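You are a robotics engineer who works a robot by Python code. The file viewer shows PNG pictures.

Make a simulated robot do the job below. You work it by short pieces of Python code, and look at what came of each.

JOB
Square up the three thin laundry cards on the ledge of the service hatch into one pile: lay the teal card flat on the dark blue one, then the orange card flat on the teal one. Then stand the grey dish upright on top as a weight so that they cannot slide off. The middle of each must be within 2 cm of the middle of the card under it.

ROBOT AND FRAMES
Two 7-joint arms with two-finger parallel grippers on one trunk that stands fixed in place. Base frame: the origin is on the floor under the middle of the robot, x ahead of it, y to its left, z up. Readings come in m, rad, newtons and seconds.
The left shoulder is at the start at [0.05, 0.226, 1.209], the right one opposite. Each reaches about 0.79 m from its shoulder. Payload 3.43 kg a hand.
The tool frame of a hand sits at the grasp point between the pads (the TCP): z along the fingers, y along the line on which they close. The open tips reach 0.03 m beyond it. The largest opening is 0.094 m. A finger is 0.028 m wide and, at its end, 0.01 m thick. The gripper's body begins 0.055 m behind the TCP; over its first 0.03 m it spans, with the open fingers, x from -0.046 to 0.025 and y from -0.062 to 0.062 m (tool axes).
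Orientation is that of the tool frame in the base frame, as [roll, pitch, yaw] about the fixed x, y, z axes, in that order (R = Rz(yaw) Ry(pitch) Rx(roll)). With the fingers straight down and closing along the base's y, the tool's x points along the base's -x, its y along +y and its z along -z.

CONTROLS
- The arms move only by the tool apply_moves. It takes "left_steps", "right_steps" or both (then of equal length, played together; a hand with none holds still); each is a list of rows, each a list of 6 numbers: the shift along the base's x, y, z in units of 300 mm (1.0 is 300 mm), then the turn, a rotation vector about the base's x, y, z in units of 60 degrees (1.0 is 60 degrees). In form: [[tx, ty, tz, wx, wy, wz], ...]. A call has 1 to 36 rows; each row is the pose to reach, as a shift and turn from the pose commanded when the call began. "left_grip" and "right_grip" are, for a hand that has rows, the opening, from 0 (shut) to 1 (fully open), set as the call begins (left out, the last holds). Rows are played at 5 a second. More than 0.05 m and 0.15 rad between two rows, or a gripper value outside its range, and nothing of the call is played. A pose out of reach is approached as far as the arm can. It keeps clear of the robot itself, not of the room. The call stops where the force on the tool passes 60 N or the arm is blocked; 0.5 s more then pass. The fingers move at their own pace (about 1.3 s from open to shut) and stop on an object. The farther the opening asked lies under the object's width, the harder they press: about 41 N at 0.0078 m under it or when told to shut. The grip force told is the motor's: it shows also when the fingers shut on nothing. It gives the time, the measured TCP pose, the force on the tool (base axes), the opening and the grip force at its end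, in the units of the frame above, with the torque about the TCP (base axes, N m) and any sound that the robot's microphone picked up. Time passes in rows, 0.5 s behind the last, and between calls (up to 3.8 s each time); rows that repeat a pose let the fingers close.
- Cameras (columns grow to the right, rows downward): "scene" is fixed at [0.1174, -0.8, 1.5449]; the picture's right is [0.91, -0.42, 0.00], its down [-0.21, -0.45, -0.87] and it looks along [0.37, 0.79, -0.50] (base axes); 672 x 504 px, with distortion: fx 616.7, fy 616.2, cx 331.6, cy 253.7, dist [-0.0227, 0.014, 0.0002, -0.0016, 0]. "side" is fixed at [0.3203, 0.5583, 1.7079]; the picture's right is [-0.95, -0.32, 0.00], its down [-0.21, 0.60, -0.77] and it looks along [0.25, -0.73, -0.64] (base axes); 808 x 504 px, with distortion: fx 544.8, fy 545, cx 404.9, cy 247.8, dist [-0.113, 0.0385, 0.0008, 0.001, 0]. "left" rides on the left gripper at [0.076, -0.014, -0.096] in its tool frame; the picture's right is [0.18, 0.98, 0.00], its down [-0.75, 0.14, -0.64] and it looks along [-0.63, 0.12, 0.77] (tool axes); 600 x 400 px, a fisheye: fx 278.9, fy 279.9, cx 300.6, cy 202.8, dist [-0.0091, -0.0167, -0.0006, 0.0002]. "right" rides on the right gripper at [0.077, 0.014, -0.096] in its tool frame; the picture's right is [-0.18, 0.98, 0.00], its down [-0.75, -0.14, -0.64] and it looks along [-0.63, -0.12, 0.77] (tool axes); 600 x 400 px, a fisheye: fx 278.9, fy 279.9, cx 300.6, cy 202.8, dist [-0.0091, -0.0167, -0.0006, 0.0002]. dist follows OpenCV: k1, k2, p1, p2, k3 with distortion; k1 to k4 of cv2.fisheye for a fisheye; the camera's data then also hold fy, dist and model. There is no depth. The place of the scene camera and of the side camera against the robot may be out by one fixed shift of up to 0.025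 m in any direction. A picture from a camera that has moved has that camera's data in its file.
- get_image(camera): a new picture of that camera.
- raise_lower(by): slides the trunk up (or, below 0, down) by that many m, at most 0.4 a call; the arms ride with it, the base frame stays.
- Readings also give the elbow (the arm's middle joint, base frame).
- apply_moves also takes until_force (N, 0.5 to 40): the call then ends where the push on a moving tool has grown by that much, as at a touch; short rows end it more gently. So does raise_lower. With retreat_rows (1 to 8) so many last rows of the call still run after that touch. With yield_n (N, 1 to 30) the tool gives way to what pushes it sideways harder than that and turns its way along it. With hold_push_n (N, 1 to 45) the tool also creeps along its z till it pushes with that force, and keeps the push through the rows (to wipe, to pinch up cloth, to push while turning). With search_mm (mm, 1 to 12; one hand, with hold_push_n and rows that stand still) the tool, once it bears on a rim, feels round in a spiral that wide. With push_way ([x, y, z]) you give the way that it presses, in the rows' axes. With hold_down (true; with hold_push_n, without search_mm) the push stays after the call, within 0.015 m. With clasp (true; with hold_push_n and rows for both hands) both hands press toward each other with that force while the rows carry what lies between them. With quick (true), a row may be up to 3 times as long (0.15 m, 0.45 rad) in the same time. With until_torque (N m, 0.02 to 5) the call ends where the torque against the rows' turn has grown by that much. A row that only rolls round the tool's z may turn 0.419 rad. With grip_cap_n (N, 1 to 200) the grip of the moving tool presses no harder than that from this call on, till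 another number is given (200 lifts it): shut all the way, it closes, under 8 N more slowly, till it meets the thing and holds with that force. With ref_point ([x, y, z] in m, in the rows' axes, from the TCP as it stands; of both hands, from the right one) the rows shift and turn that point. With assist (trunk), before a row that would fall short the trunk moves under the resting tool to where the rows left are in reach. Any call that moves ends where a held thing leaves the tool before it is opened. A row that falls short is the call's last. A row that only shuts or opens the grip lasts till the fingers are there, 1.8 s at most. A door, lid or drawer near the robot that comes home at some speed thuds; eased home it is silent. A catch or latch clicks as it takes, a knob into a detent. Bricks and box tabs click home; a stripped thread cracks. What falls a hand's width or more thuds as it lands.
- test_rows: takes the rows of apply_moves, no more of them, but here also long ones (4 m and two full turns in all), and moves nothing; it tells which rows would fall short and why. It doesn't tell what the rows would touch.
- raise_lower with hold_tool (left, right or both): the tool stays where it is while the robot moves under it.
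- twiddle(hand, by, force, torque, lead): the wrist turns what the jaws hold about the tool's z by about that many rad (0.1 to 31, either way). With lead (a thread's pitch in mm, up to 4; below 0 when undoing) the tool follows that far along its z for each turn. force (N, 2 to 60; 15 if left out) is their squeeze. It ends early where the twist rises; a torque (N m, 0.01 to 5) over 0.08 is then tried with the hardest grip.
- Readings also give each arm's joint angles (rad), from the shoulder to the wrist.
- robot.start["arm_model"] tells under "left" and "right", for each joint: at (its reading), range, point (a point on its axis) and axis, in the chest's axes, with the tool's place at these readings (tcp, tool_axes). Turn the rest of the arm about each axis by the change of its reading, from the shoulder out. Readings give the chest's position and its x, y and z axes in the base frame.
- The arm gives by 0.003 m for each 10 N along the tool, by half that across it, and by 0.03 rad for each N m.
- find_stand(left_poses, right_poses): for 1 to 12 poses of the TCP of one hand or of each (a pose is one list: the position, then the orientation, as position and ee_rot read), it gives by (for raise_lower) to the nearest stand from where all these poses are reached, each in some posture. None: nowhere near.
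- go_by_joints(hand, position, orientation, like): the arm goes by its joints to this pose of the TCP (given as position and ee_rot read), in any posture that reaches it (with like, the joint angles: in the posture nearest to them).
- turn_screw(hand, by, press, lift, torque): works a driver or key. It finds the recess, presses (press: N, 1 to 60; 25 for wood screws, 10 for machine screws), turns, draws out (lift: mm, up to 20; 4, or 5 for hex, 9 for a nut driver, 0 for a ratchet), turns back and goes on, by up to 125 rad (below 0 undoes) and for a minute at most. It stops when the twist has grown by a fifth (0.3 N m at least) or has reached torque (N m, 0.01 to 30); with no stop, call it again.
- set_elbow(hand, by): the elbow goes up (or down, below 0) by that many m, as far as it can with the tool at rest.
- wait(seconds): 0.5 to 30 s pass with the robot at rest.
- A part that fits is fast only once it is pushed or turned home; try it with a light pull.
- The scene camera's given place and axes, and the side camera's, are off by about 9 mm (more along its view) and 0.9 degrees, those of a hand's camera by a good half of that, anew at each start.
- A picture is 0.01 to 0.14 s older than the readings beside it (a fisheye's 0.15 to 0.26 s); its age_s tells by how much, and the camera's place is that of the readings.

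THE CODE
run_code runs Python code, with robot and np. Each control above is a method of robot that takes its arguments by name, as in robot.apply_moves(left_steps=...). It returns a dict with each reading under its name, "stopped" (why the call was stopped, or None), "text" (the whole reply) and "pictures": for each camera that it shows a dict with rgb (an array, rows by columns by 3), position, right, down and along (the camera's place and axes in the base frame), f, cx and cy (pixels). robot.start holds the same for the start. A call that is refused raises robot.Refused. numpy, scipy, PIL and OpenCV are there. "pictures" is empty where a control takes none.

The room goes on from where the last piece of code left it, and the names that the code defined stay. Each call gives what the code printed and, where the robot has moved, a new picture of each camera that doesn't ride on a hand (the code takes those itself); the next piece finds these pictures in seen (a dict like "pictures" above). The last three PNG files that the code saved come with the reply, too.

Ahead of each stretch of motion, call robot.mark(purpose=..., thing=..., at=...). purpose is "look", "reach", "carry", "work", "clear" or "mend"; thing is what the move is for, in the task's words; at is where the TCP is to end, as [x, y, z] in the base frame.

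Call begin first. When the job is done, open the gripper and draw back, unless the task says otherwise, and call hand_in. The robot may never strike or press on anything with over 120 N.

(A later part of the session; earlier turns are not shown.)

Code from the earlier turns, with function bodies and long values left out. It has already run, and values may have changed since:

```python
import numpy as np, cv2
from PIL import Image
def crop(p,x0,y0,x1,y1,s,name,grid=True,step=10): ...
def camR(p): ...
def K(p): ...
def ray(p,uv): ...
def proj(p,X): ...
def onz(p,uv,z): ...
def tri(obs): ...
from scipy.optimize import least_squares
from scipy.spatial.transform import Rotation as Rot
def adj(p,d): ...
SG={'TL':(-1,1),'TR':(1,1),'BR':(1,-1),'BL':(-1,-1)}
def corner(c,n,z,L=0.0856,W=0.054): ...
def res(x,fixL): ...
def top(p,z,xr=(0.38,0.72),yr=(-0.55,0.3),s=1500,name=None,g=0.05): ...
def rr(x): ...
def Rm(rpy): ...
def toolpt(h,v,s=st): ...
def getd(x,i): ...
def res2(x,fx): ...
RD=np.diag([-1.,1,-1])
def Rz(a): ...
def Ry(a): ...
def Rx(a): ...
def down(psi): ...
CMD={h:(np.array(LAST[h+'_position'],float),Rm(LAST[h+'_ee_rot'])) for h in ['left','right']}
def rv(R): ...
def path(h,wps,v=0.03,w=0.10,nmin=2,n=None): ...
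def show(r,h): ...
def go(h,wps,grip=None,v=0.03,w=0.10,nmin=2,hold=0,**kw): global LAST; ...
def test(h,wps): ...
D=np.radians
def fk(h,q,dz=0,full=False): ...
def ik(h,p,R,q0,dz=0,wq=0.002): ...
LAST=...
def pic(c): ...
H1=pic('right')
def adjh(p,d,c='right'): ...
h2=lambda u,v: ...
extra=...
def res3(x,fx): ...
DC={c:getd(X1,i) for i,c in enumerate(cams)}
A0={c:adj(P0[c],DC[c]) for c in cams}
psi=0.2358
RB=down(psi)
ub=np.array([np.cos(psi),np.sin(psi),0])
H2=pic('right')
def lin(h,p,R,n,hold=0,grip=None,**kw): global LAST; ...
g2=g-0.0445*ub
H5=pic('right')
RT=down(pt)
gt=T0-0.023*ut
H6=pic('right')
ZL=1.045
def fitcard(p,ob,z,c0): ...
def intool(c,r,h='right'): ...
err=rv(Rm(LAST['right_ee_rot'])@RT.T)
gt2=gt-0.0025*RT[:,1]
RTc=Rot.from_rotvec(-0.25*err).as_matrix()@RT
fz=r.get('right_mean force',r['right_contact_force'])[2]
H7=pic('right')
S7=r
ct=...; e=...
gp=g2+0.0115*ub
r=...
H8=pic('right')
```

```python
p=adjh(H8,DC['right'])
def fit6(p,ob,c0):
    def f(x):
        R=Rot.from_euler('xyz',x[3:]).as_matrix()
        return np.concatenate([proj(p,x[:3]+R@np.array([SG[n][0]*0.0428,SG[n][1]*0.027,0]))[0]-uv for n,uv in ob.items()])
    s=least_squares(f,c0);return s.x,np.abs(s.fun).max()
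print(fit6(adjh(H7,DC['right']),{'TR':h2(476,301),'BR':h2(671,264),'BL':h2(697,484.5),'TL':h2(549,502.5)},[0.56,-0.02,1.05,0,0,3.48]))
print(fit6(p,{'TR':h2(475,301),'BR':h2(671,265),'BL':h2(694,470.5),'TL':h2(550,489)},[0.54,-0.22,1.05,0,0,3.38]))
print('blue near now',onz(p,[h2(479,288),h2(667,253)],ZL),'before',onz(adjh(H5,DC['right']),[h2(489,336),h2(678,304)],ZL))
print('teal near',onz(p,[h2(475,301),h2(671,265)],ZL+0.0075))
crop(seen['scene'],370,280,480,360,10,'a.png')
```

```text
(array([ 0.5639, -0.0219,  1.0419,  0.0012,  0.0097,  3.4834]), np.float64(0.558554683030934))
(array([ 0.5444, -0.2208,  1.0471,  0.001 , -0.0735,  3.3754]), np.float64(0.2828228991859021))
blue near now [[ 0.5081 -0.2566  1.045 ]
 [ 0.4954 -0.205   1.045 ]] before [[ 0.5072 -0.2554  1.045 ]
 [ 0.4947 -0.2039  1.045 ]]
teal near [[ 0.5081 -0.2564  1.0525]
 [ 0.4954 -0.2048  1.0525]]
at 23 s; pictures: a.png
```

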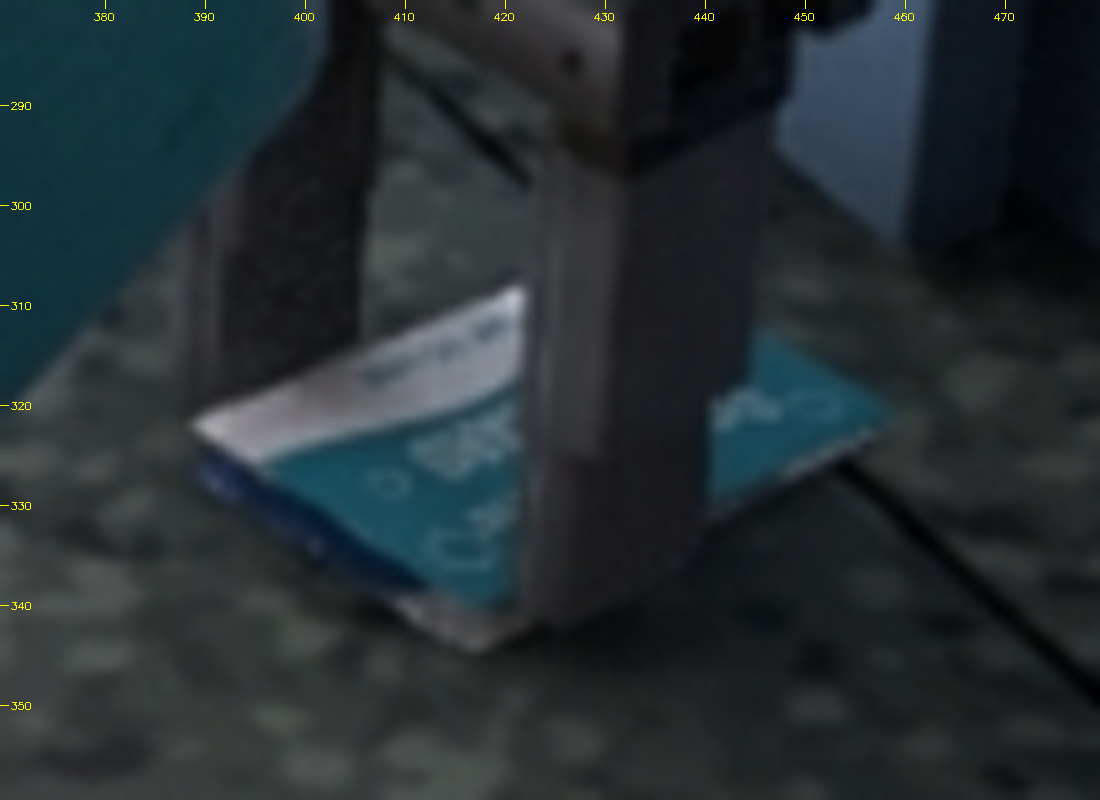

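```python
gp2=gp-0.0015*ub
r=lin('right',gp2+[0,0,1.0769],RB,4,until_force=3)
robot.mark(purpose='clear',thing='teal card',at=(gp2+[0,0,1.0769]).tolist())
r=lin('right',CMD['right'][0],RB,1,grip=0.066)
H9=pic('right');S9=r;Image.fromarray(H9['rgb']).resize((1200,800),Image.LANCZOS).save('r.png')
for H,ob in [(H1,{k[1:]:v for k,v in extra[0][1].items() if k[0]=='o'}),(H8,{'BL':h2(139.5,157),'TL':h2(171,301),'TR':h2(53,306)}),(H5,{'BL':h2(135,190),'TL':h2(173,333),'TR':h2(52,333)})]:
    print(fitcard(adjh(H,DC['right']),ob,ZL-0.001,[0.48,-0.415,-1.61]))
```

```text
t 24.4 stop None pos [0.5187, -0.2269, 1.0759] rot [-3.14, 0.0, -2.908] F [-0.7, 0.4, -0.1] M [-0.03, -0.03, 0.0] w 0.0536 g 7.7 []
t 25.2 stop None pos [0.5174, -0.2265, 1.0759] rot [-3.14, 0.0, -2.908] F [0.2, -0.6, 0.0] M [-0.03, 0.01, 0.01] w 0.0664 g 0.1 [('left_mean force', [-0.13, -0.19, 0.11]), ('right_mean force', [0.33, 0.01, -0.02])]
(array([ 0.482 , -0.4136, -1.6116]), np.float64(0.16410267604481987))
(array([ 0.4803, -0.4138, -1.6183]), np.float64(0.5803503614529291))
(array([ 0.4775, -0.4132, -1.6139]), np.float64(0.4581771175995186))
at 25 s; pictures: scene, side, r.png
```

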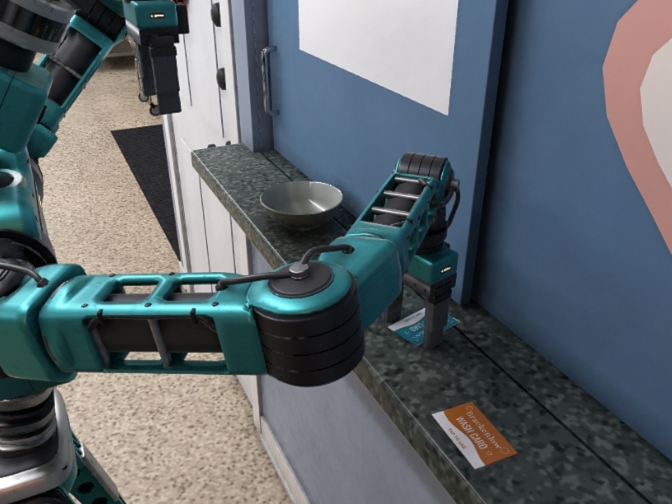

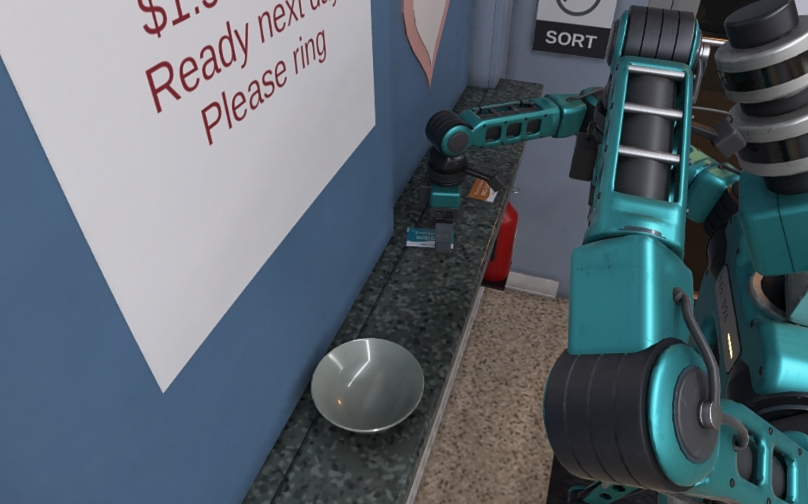

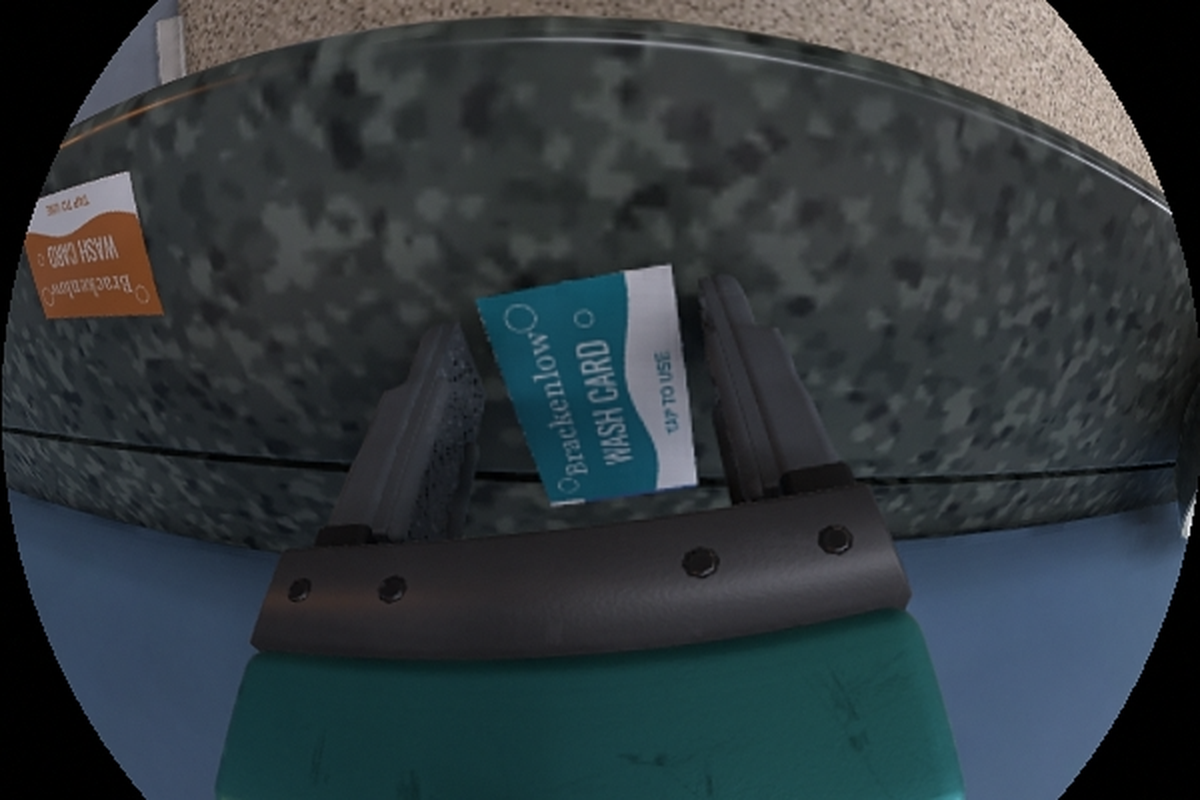

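```python
po=np.pi-1.613;RO=down(po);uo=np.array([np.cos(po),np.sin(po),0])
go_=np.array([0.4803,-0.4138,0])
robot.mark(purpose='reach',thing='orange card',at=(go_+[0,0,1.075]).tolist())
wp=[(gp2+[0,-0.0005,1.091],RB),((gp2+go_)/2+[0,0,1.115],down((po+psi)/2)),(go_+[0,0.002,1.094],RO),(go_+[0,0,1.081],RO)]
print(robot.test_rows(right_steps=path('right',wp,v=0.024,w=0.11))['text'])
r=go('right',wp,v=0.024,w=0.11)
H10=pic('right');S10=r;Image.fromarray(H10['rgb']).resize((1200,800),Image.LANCZOS).save('r.png')
```

```text
every row is in reach
t 28.8 stop None pos [0.4803, -0.415, 1.0813] rot [3.141, 0.003, -1.618] F [-0.4, -1.3, -0.2] M [0.04, 0.05, 0.0] w 0.0664 g 0.0 []
at 29 s; pictures: scene, side, r.png
```

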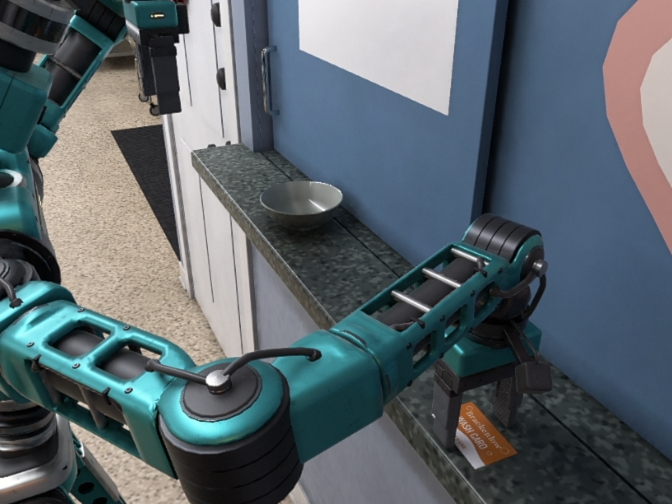

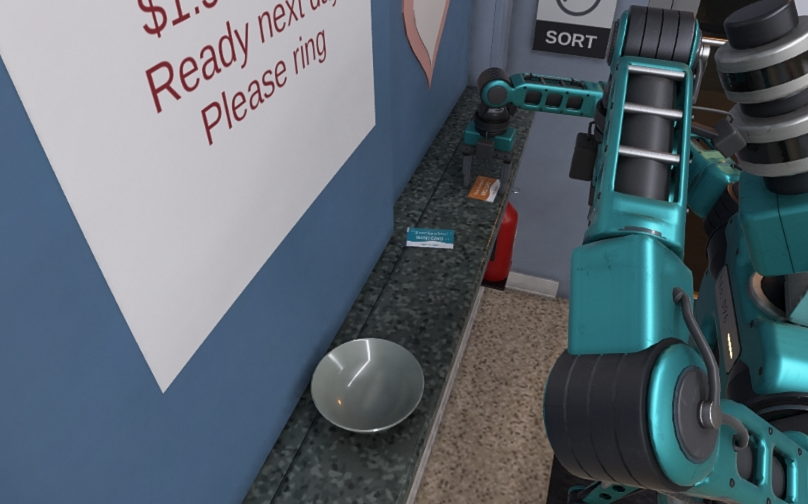

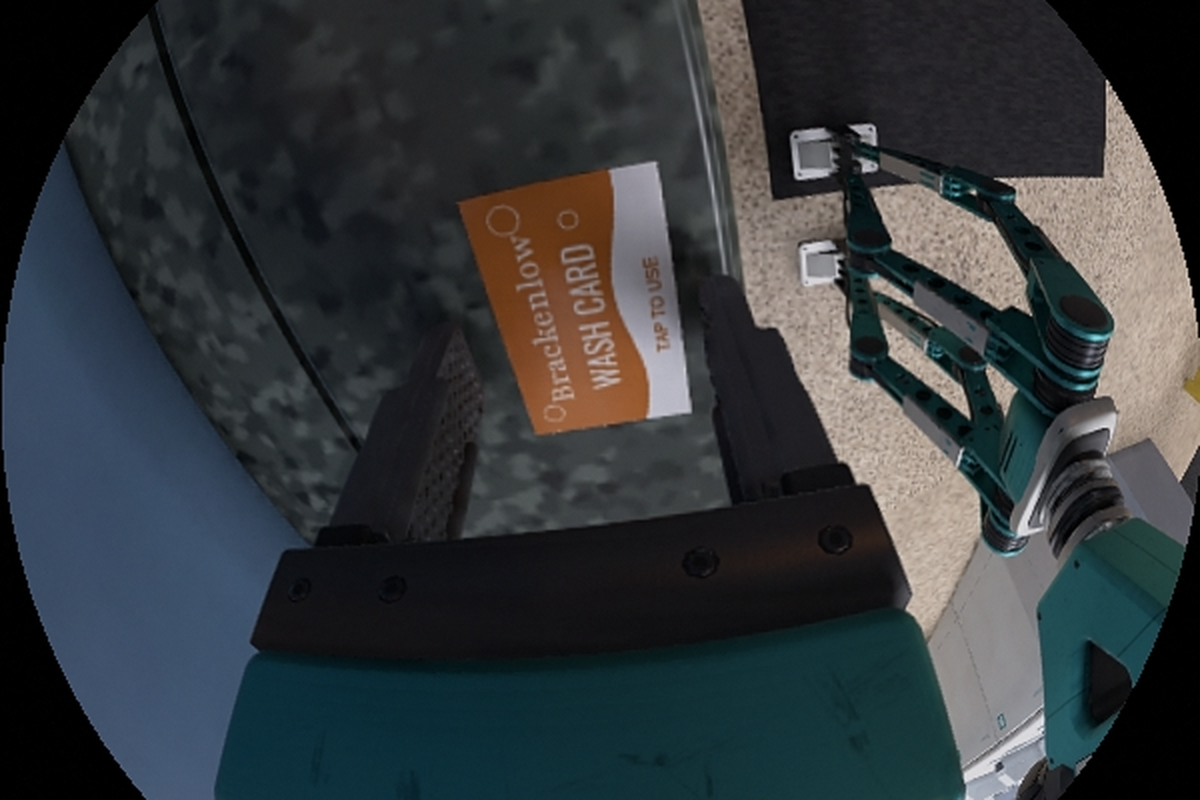

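```python
co,e=fitcard(adjh(H10,DC['right']),{'TR':h2(457.5,202.5),'BR':h2(656.5,161),'BL':h2(691.5,412.5),'TL':h2(535.5,436)},ZL,[0.48,-0.415,-1.61]);it=intool(co,S10);print(co,e,it)
go2=go_+np.clip(it[1]-0.0012,-0.004,0.004)*RO[:,1]
r=lin('right',go2+[0,0,1.0748],RO,5,hold=2,grip=0.061,until_force=8)
fz=r.get('right_mean force',r['right_contact_force'])[2]
if not r['stopped'] and fz>1.2:
    r=lin('right',CMD['right'][0],RO,1,hold=3,grip=0.044,grip_cap_n=6)
H11=pic('right');S11=r;Image.fromarray(H11['rgb']).resize((1200,800),Image.LANCZOS).save('r.png')
```

```text
[ 0.4786 -0.4185 -1.6141] 2.5165829567962703 [ 0.0035  0.0015 -0.    ]
t 30.3 stop None pos [0.4801, -0.4143, 1.075] rot [3.141, -0.001, -1.609] F [-1.5, -1.1, 1.3] M [-0.02, -0.03, 0.03] w 0.0602 g 0.1 [('left_mean force', [0.15, -0.19, -0.48]), ('right_mean force', [-0.37, 0.13, 0.62])]
at 30 s; pictures: scene, side, r.png
```

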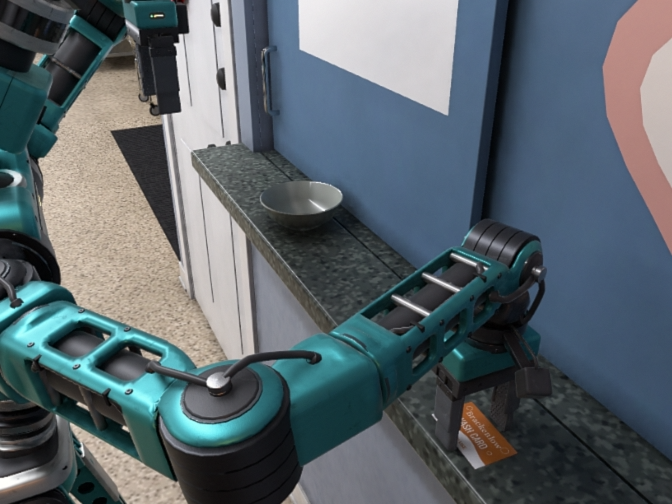

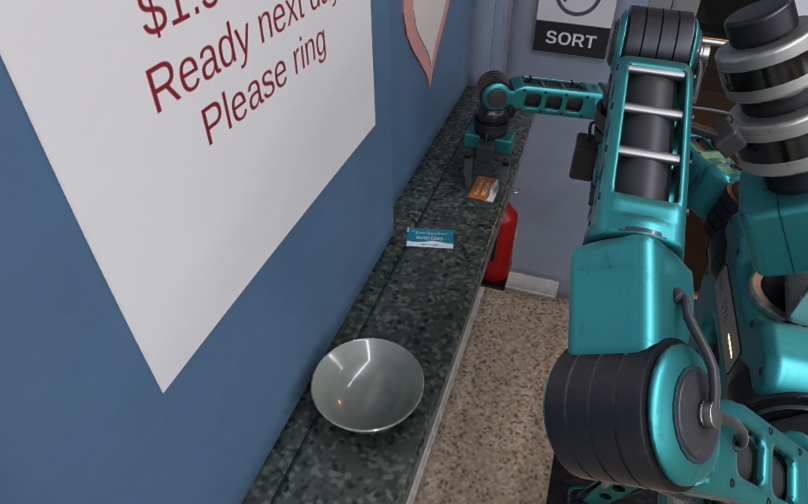

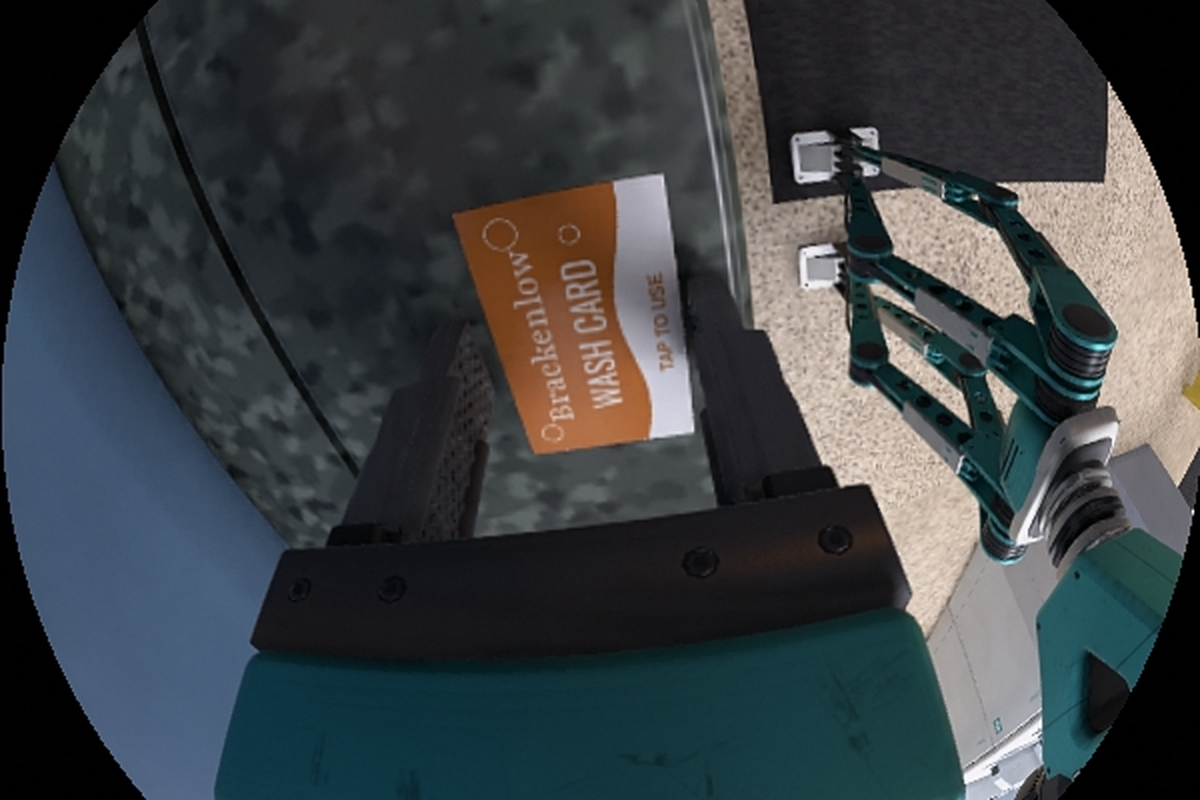

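```python
r=lin('right',go2+[0,0,1.0742],RO,1,hold=3,grip=0.044,grip_cap_n=6)
H11=pic('right');S11=r;Image.fromarray(H11['rgb']).resize((1200,800),Image.LANCZOS).save('r.png')
```

```text
t 32.1 stop None pos [0.4799, -0.4141, 1.075] rot [3.141, -0.001, -1.609] F [1.4, -0.6, 2.6] M [0.05, 0.03, 0.03] w 0.0535 g 5.1 [('left_mean force', [0.05, -0.09, 0.02]), ('right_mean force', [0.17, -0.78, 2.56])]
at 32 s; pictures: scene, side, r.png
```

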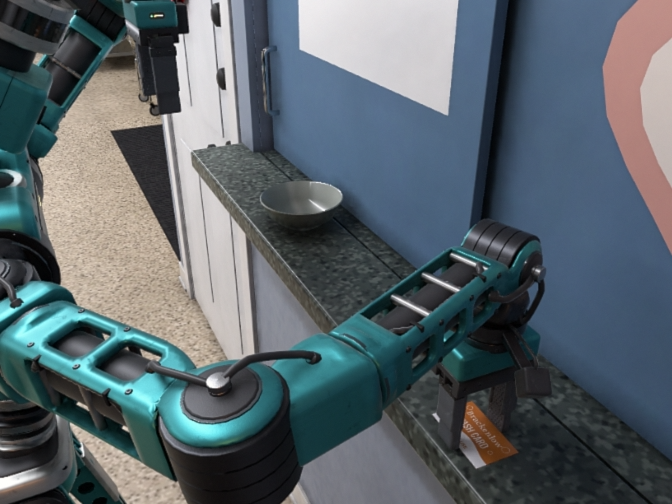

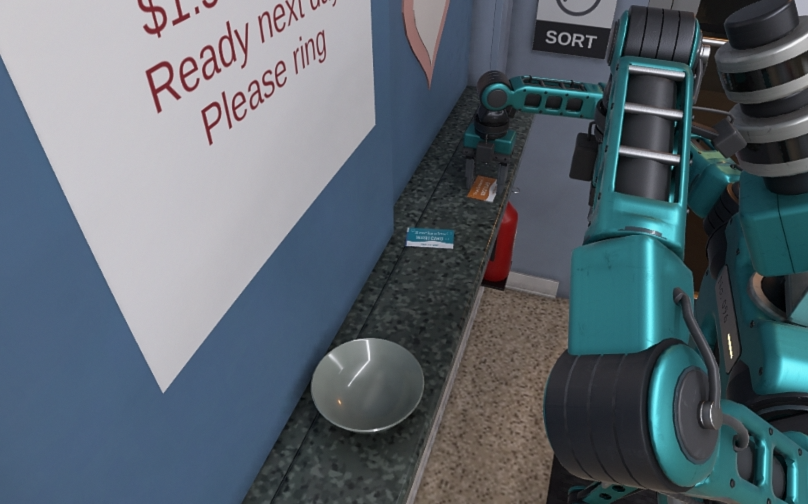

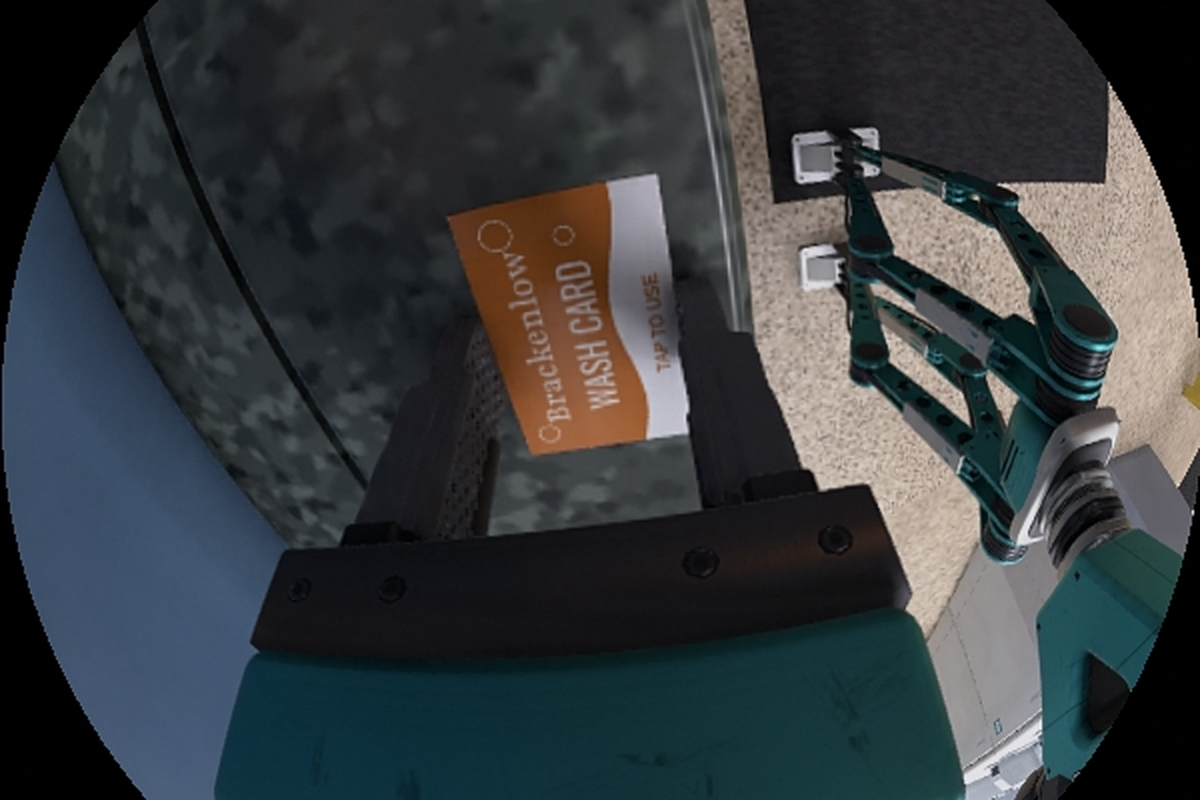

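```python
co,e=fitcard(adjh(H11,DC['right']),{'TR':h2(446,217),'BR':h2(657,173),'BL':h2(688.5,433),'TL':h2(530.5,455.5)},ZL+0.0006,[0.48,-0.415,-1.61]);io=intool(co,S11);print(co,e,io)
itl=intool(ct,S7)
gq=gp2+(io[0]-itl[0]-0.002)*ub;print(gq)
robot.mark(purpose='carry',thing='orange card',at=(gq+[0,0,1.0777]).tolist())
r=go('right',[(go2+[0.001,0,1.085],RO),((go2+gq)/2+[0,0,1.100],down((po+psi)/2)),(gq+[0,-0.004,1.091],RB),(gq+[0,0,1.083],RB)],v=0.016,w=0.10)
H12=pic('right');S12=r;Image.fromarray(H12['rgb']).resize((1200,800),Image.LANCZOS).save('r.png')
```

```text
[ 0.4804 -0.4163 -1.6123] 1.8759726503017191 [ 0.0022 -0.0006  0.    ]
[ 0.5404 -0.2212  0.    ]
t 36.0 stop None pos [0.5408, -0.2215, 1.0823] rot [3.14, 0.0, -2.907] F [0.5, -0.7, 0.1] M [0.04, -0.01, 0.04] w 0.0535 g 5.6 []
at 36 s; pictures: scene, side, r.png
```

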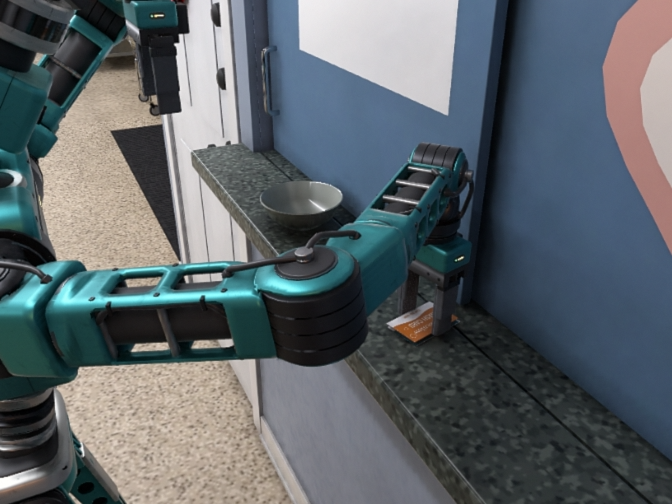

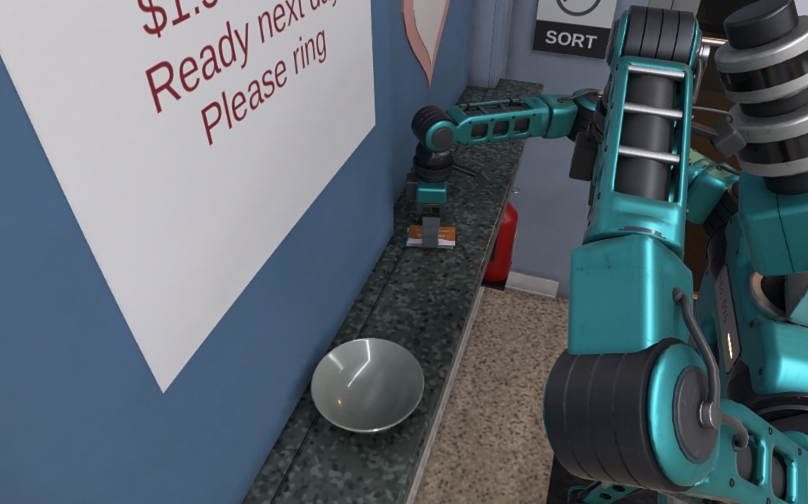

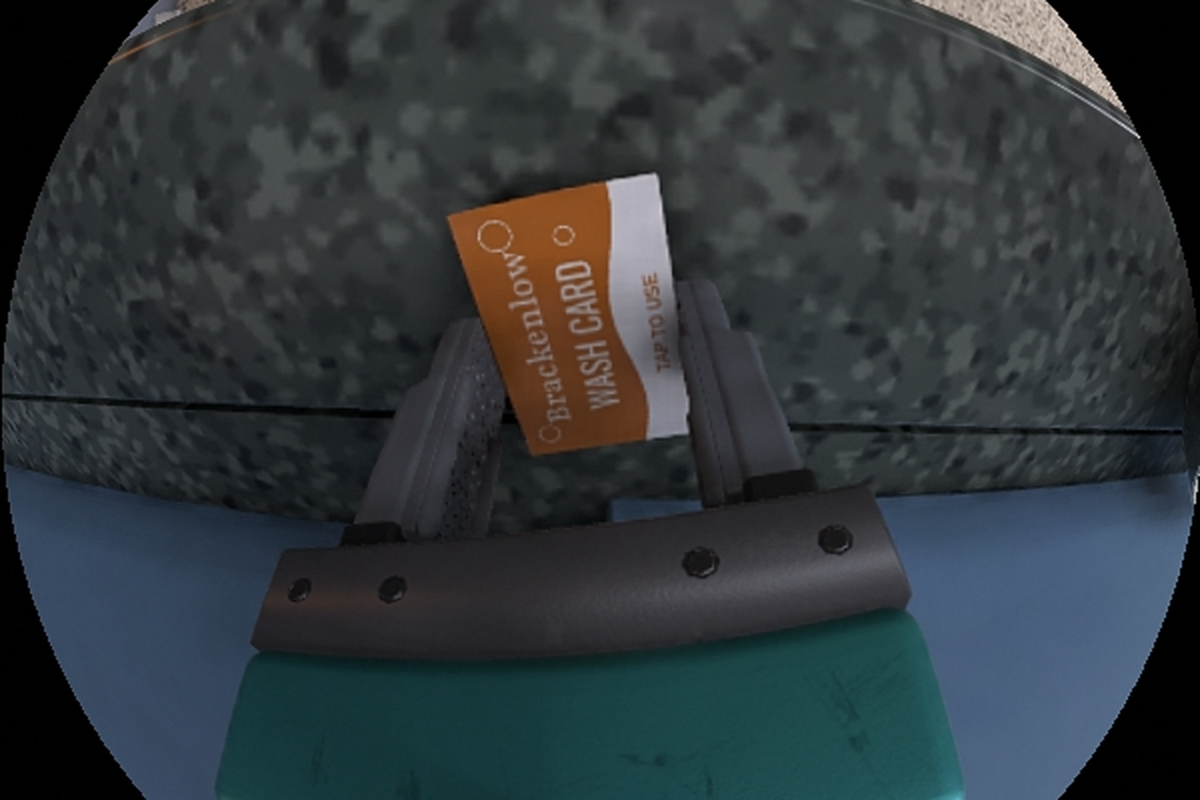

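```python
r=lin('right',gq+[0,0,1.0775],RB,4,until_force=3)
robot.mark(purpose='clear',thing='orange card',at=(gq+[0,0,1.0775]).tolist())
r=lin('right',CMD['right'][0],RB,1,grip=0.066)
H13=pic('right');S13=r;Image.fromarray(H13['rgb']).resize((1200,800),Image.LANCZOS).save('r.png')
SC=pic('scene')
a=SC.copy();a['rgb']=(255*(SC['rgb']/255.)**0.55).astype(np.uint8);crop(a,245,165,360,245,10,'a.png')
a=H7.copy();a['rgb']=(255*(H7['rgb']/255.)**0.55).astype(np.uint8);crop(a,440,100,600,310,5,'b.png')
```

```text
t 37.0 stop None pos [0.5408, -0.221, 1.0767] rot [3.138, 0.0, -2.907] F [-1.2, 0.3, -0.2] M [0.01, 0.0, 0.03] w 0.0535 g 5.0 []
t 37.7 stop None pos [0.5405, -0.2207, 1.0767] rot [3.138, 0.0, -2.907] F [0.3, 0.7, -0.2] M [0.0, 0.02, -0.02] w 0.0657 g 0.1 [('left_mean force', [0.04, 0.03, 0.06]), ('right_mean force', [0.04, -0.1, -0.25])]
at 38 s; pictures: scene, side, r.png, a.png, b.png
```

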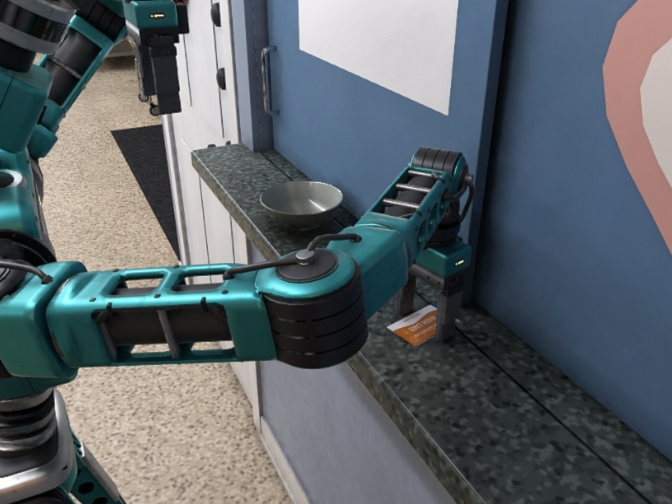

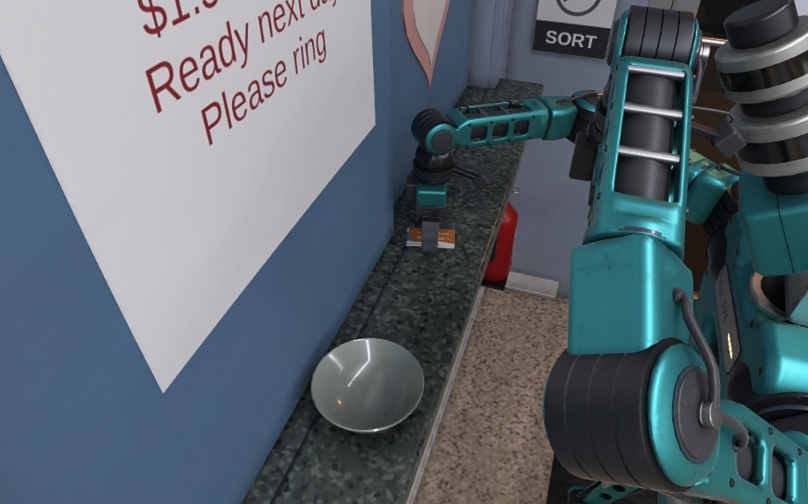

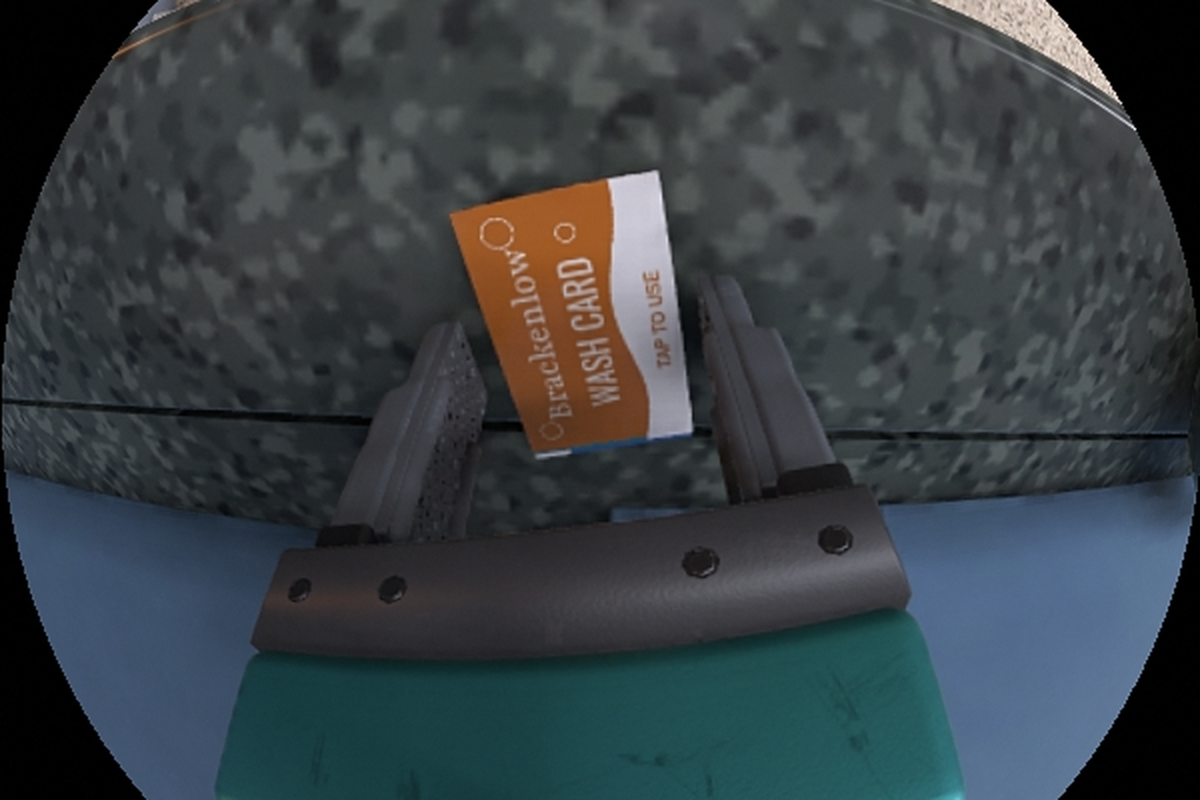

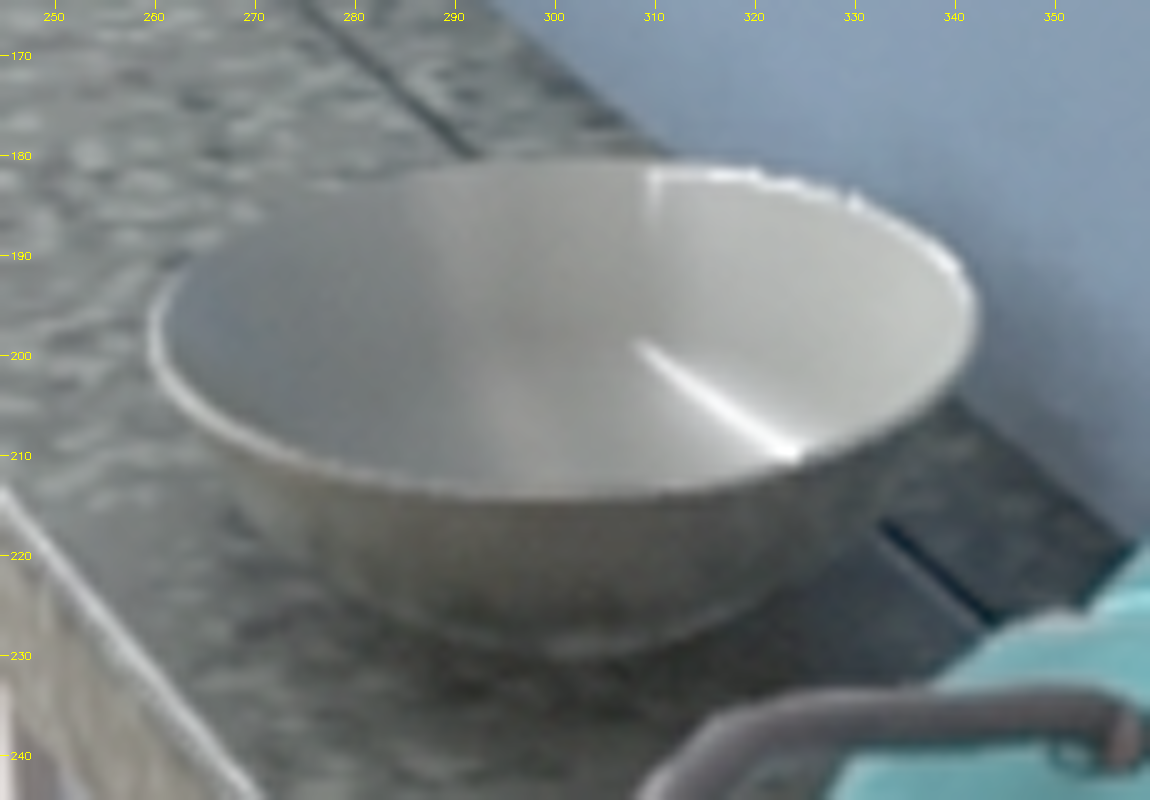

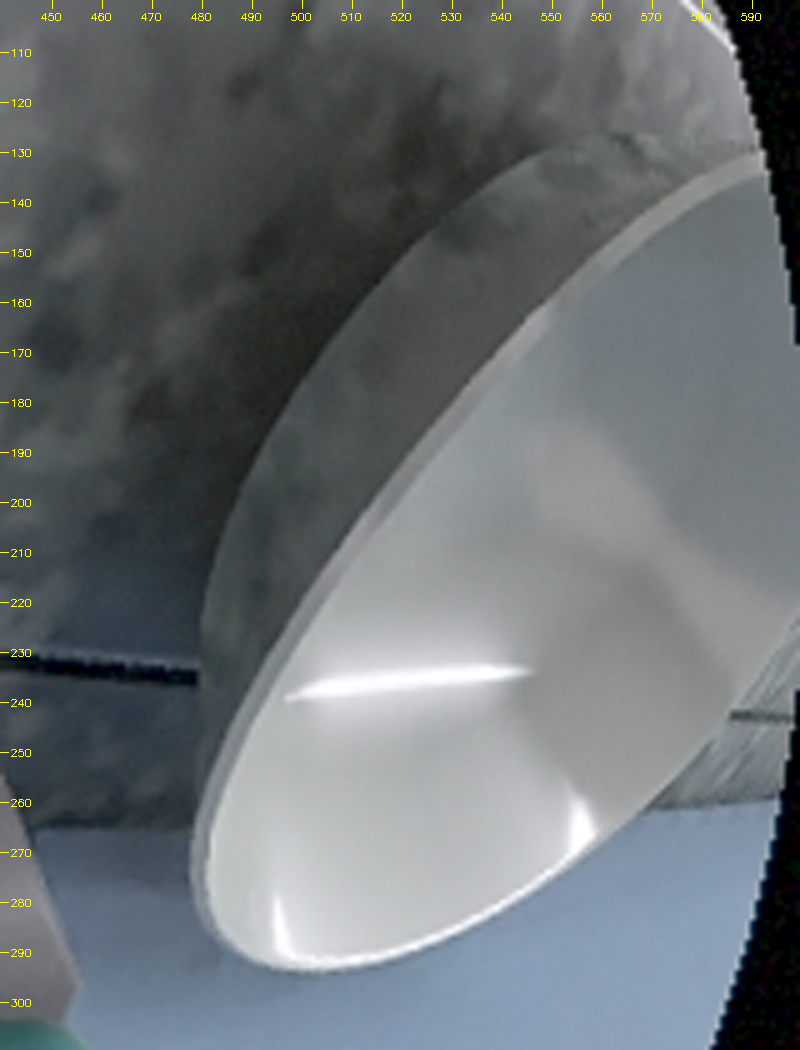

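```python
cv=lambda pts,x0,y0,s:[(x0+u/s-0.5,y0+v/s-0.5) for u,v in pts]
p7=adjh(H7,DC['right'])
rim=[(A0['scene'],cv([(147,330),(190,410),(300,470),(550,502),(800,468),(930,390),(978,310),(900,215),(750,168),(550,157)],245,165,10)),
(p7,cv([(760,150),(650,205),(550,295),(450,405),(350,535),(250,700),(190,860),(230,950),(320,972),(450,935),(560,868),(700,750)],440,100,5)),
(A0['side'],cv([(44,940),(270,752),(497,930),(270,1134),(110,815),(440,1060)],300,150,4)),
(A0['left'],cv([(565,443),(650,375),(738,435),(650,504)],0,0,2))]
def rimres(x,rim): return np.concatenate([np.linalg.norm(onz(p,uv,x[2])[:,:2]-x[:2],axis=1)-x[3] for p,uv in rim])
s=least_squares(rimres,[0.52,0.15,1.09,0.076],args=(rim,));DISH=s.x;print(DISH,(s.fun*1000).round(1))
sil=[(A0['scene'],cv([(235,500),(270,545),(330,595),(400,628),(480,648),(560,657),(700,632),(790,580),(870,515),(915,440)],245,165,10)),(p7,cv([(200,640),(225,530),(290,390),(400,255),(500,172),(600,133)],440,100,5))]
for z in np.arange(1.045,1.095,0.005):
    print(round(z,3),[ (np.linalg.norm(onz(p,uv,z)[:,:2]-DISH[:2],axis=1)*1000).round(0) for p,uv in sil])
# panel's vertical corner edge
print('panel corner',tri([(A0['scene'],(459.8,305.5)),(adjh(H1,DC['right']),h2(631,453)),(adjh(H6,DC['right']),h2(153,437)),(adjh(H2,DC['right']),h2(607,485)),(adjh(H13,DC['right']),h2(614,509))]))
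co2,e=fitcard(adjh(H13,DC['right']),{'TR':h2(449,214),'BR':h2(657,170),'BL':h2(691,431),'TL':h2(533,453.5)},ZL,[0.54,-0.22,3.38]);print(co2,e)
```

```text
[0.5182 0.1524 1.0915 0.0761] [-2.  -1.7  0.4  0.5  0.8 -2.5 -0.   2.4  2.2  0.1  0.6  1.4  1.3  1.1
  0.5 -0.6 -0.2 -1.2 -0.3 -0.2 -2.1  1.3 -1.1 -0.2  0.   1.4 -1.1  0.5
 -0.2 -1.1 -1.6  1.5]
1.045 [array([66., 54., 46., 43., 42., 44., 42., 44., 58., 81.]), array([57., 48., 44., 43., 47., 54.])]
1.05 [array([62., 54., 50., 50., 52., 53., 51., 48., 57., 75.]), array([57., 51., 49., 49., 51., 55.])]
1.055 [array([60., 56., 56., 58., 61., 63., 60., 53., 57., 70.]), array([58., 55., 55., 55., 56., 58.])]
1.06 [array([60., 59., 63., 67., 71., 73., 69., 60., 59., 67.]), array([60., 60., 61., 61., 61., 60.])]
1.065 [array([62., 64., 70., 76., 80., 83., 78., 68., 62., 65.]), array([63., 65., 67., 67., 66., 64.])]
1.07 [array([65., 70., 78., 85., 90., 93., 87., 76., 67., 65.]), array([67., 70., 73., 73., 72., 68.])]
1.075 [array([ 70.,  77.,  87.,  95.,  99., 102.,  97.,  84.,  74.,  66.]), array([71., 76., 79., 79., 77., 73.])]
1.08 [array([ 75.,  84.,  96., 104., 109., 112., 106.,  93.,  81.,  70.]), array([76., 81., 85., 85., 83., 78.])]
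1.085 [array([ 82.,  92., 105., 113., 119., 122., 116., 103.,  88.,  74.]), array([81., 87., 92., 91., 89., 84.])]
1.09 [array([ 90., 101., 114., 123., 129., 132., 126., 112.,  96.,  80.]), array([87., 93., 98., 98., 95., 89.])]
1.095 [array([ 98., 110., 123., 133., 138., 141., 135., 121., 105.,  87.]), array([ 93.,  99., 104., 104., 101.,  95.])]
panel corner (array([ 0.6127, -0.208 ,  1.0479]), [array([-0.8, -0.8]), array([-1. , -0.9]), array([ 1.4, -0.3]), array([-0.2,  1.4]), array([-1.2,  0.3])])
[ 0.5398 -0.2202  3.3788] 0.9512677389644466
at 38 s; pictures: none, as the robot has not moved
```

```python
RG=Rx(D(30))@RD;dg=RG[:,2]
rimp=np.array([DISH[0],DISH[1]-DISH[3]+0.0012,DISH[2]])
robot.mark(purpose='reach',thing='grey dish',at=(rimp-0.005*dg).tolist())
wp=[(gq+[0,0.0005,1.095],RB),([0.527,-0.10,1.14],Rx(D(15))@down(0.1)),(rimp-0.062*dg+[0,-0.012,0],RG),(rimp-0.048*dg,RG)]
print(robot.test_rows(right_steps=path('right',wp,v=0.028))['text'])
r=go('right',wp,v=0.028)
H14=pic('right');S14=r;Image.fromarray(H14['rgb']).resize((1200,800),Image.LANCZOS).save('r.png')
SD=pic('side');SC=pic('scene');crop(SC,370,280,480,360,10,'a.png')
```

```text
every row is in reach
t 41.0 stop None pos [0.5171, 0.0529, 1.1329] rot [2.62, 0.002, 3.139] F [-0.8, -0.2, -0.1] M [-0.03, 0.02, -0.01] w 0.0657 g 0.0 []
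at 41 s; pictures: scene, side, r.png, a.png
```

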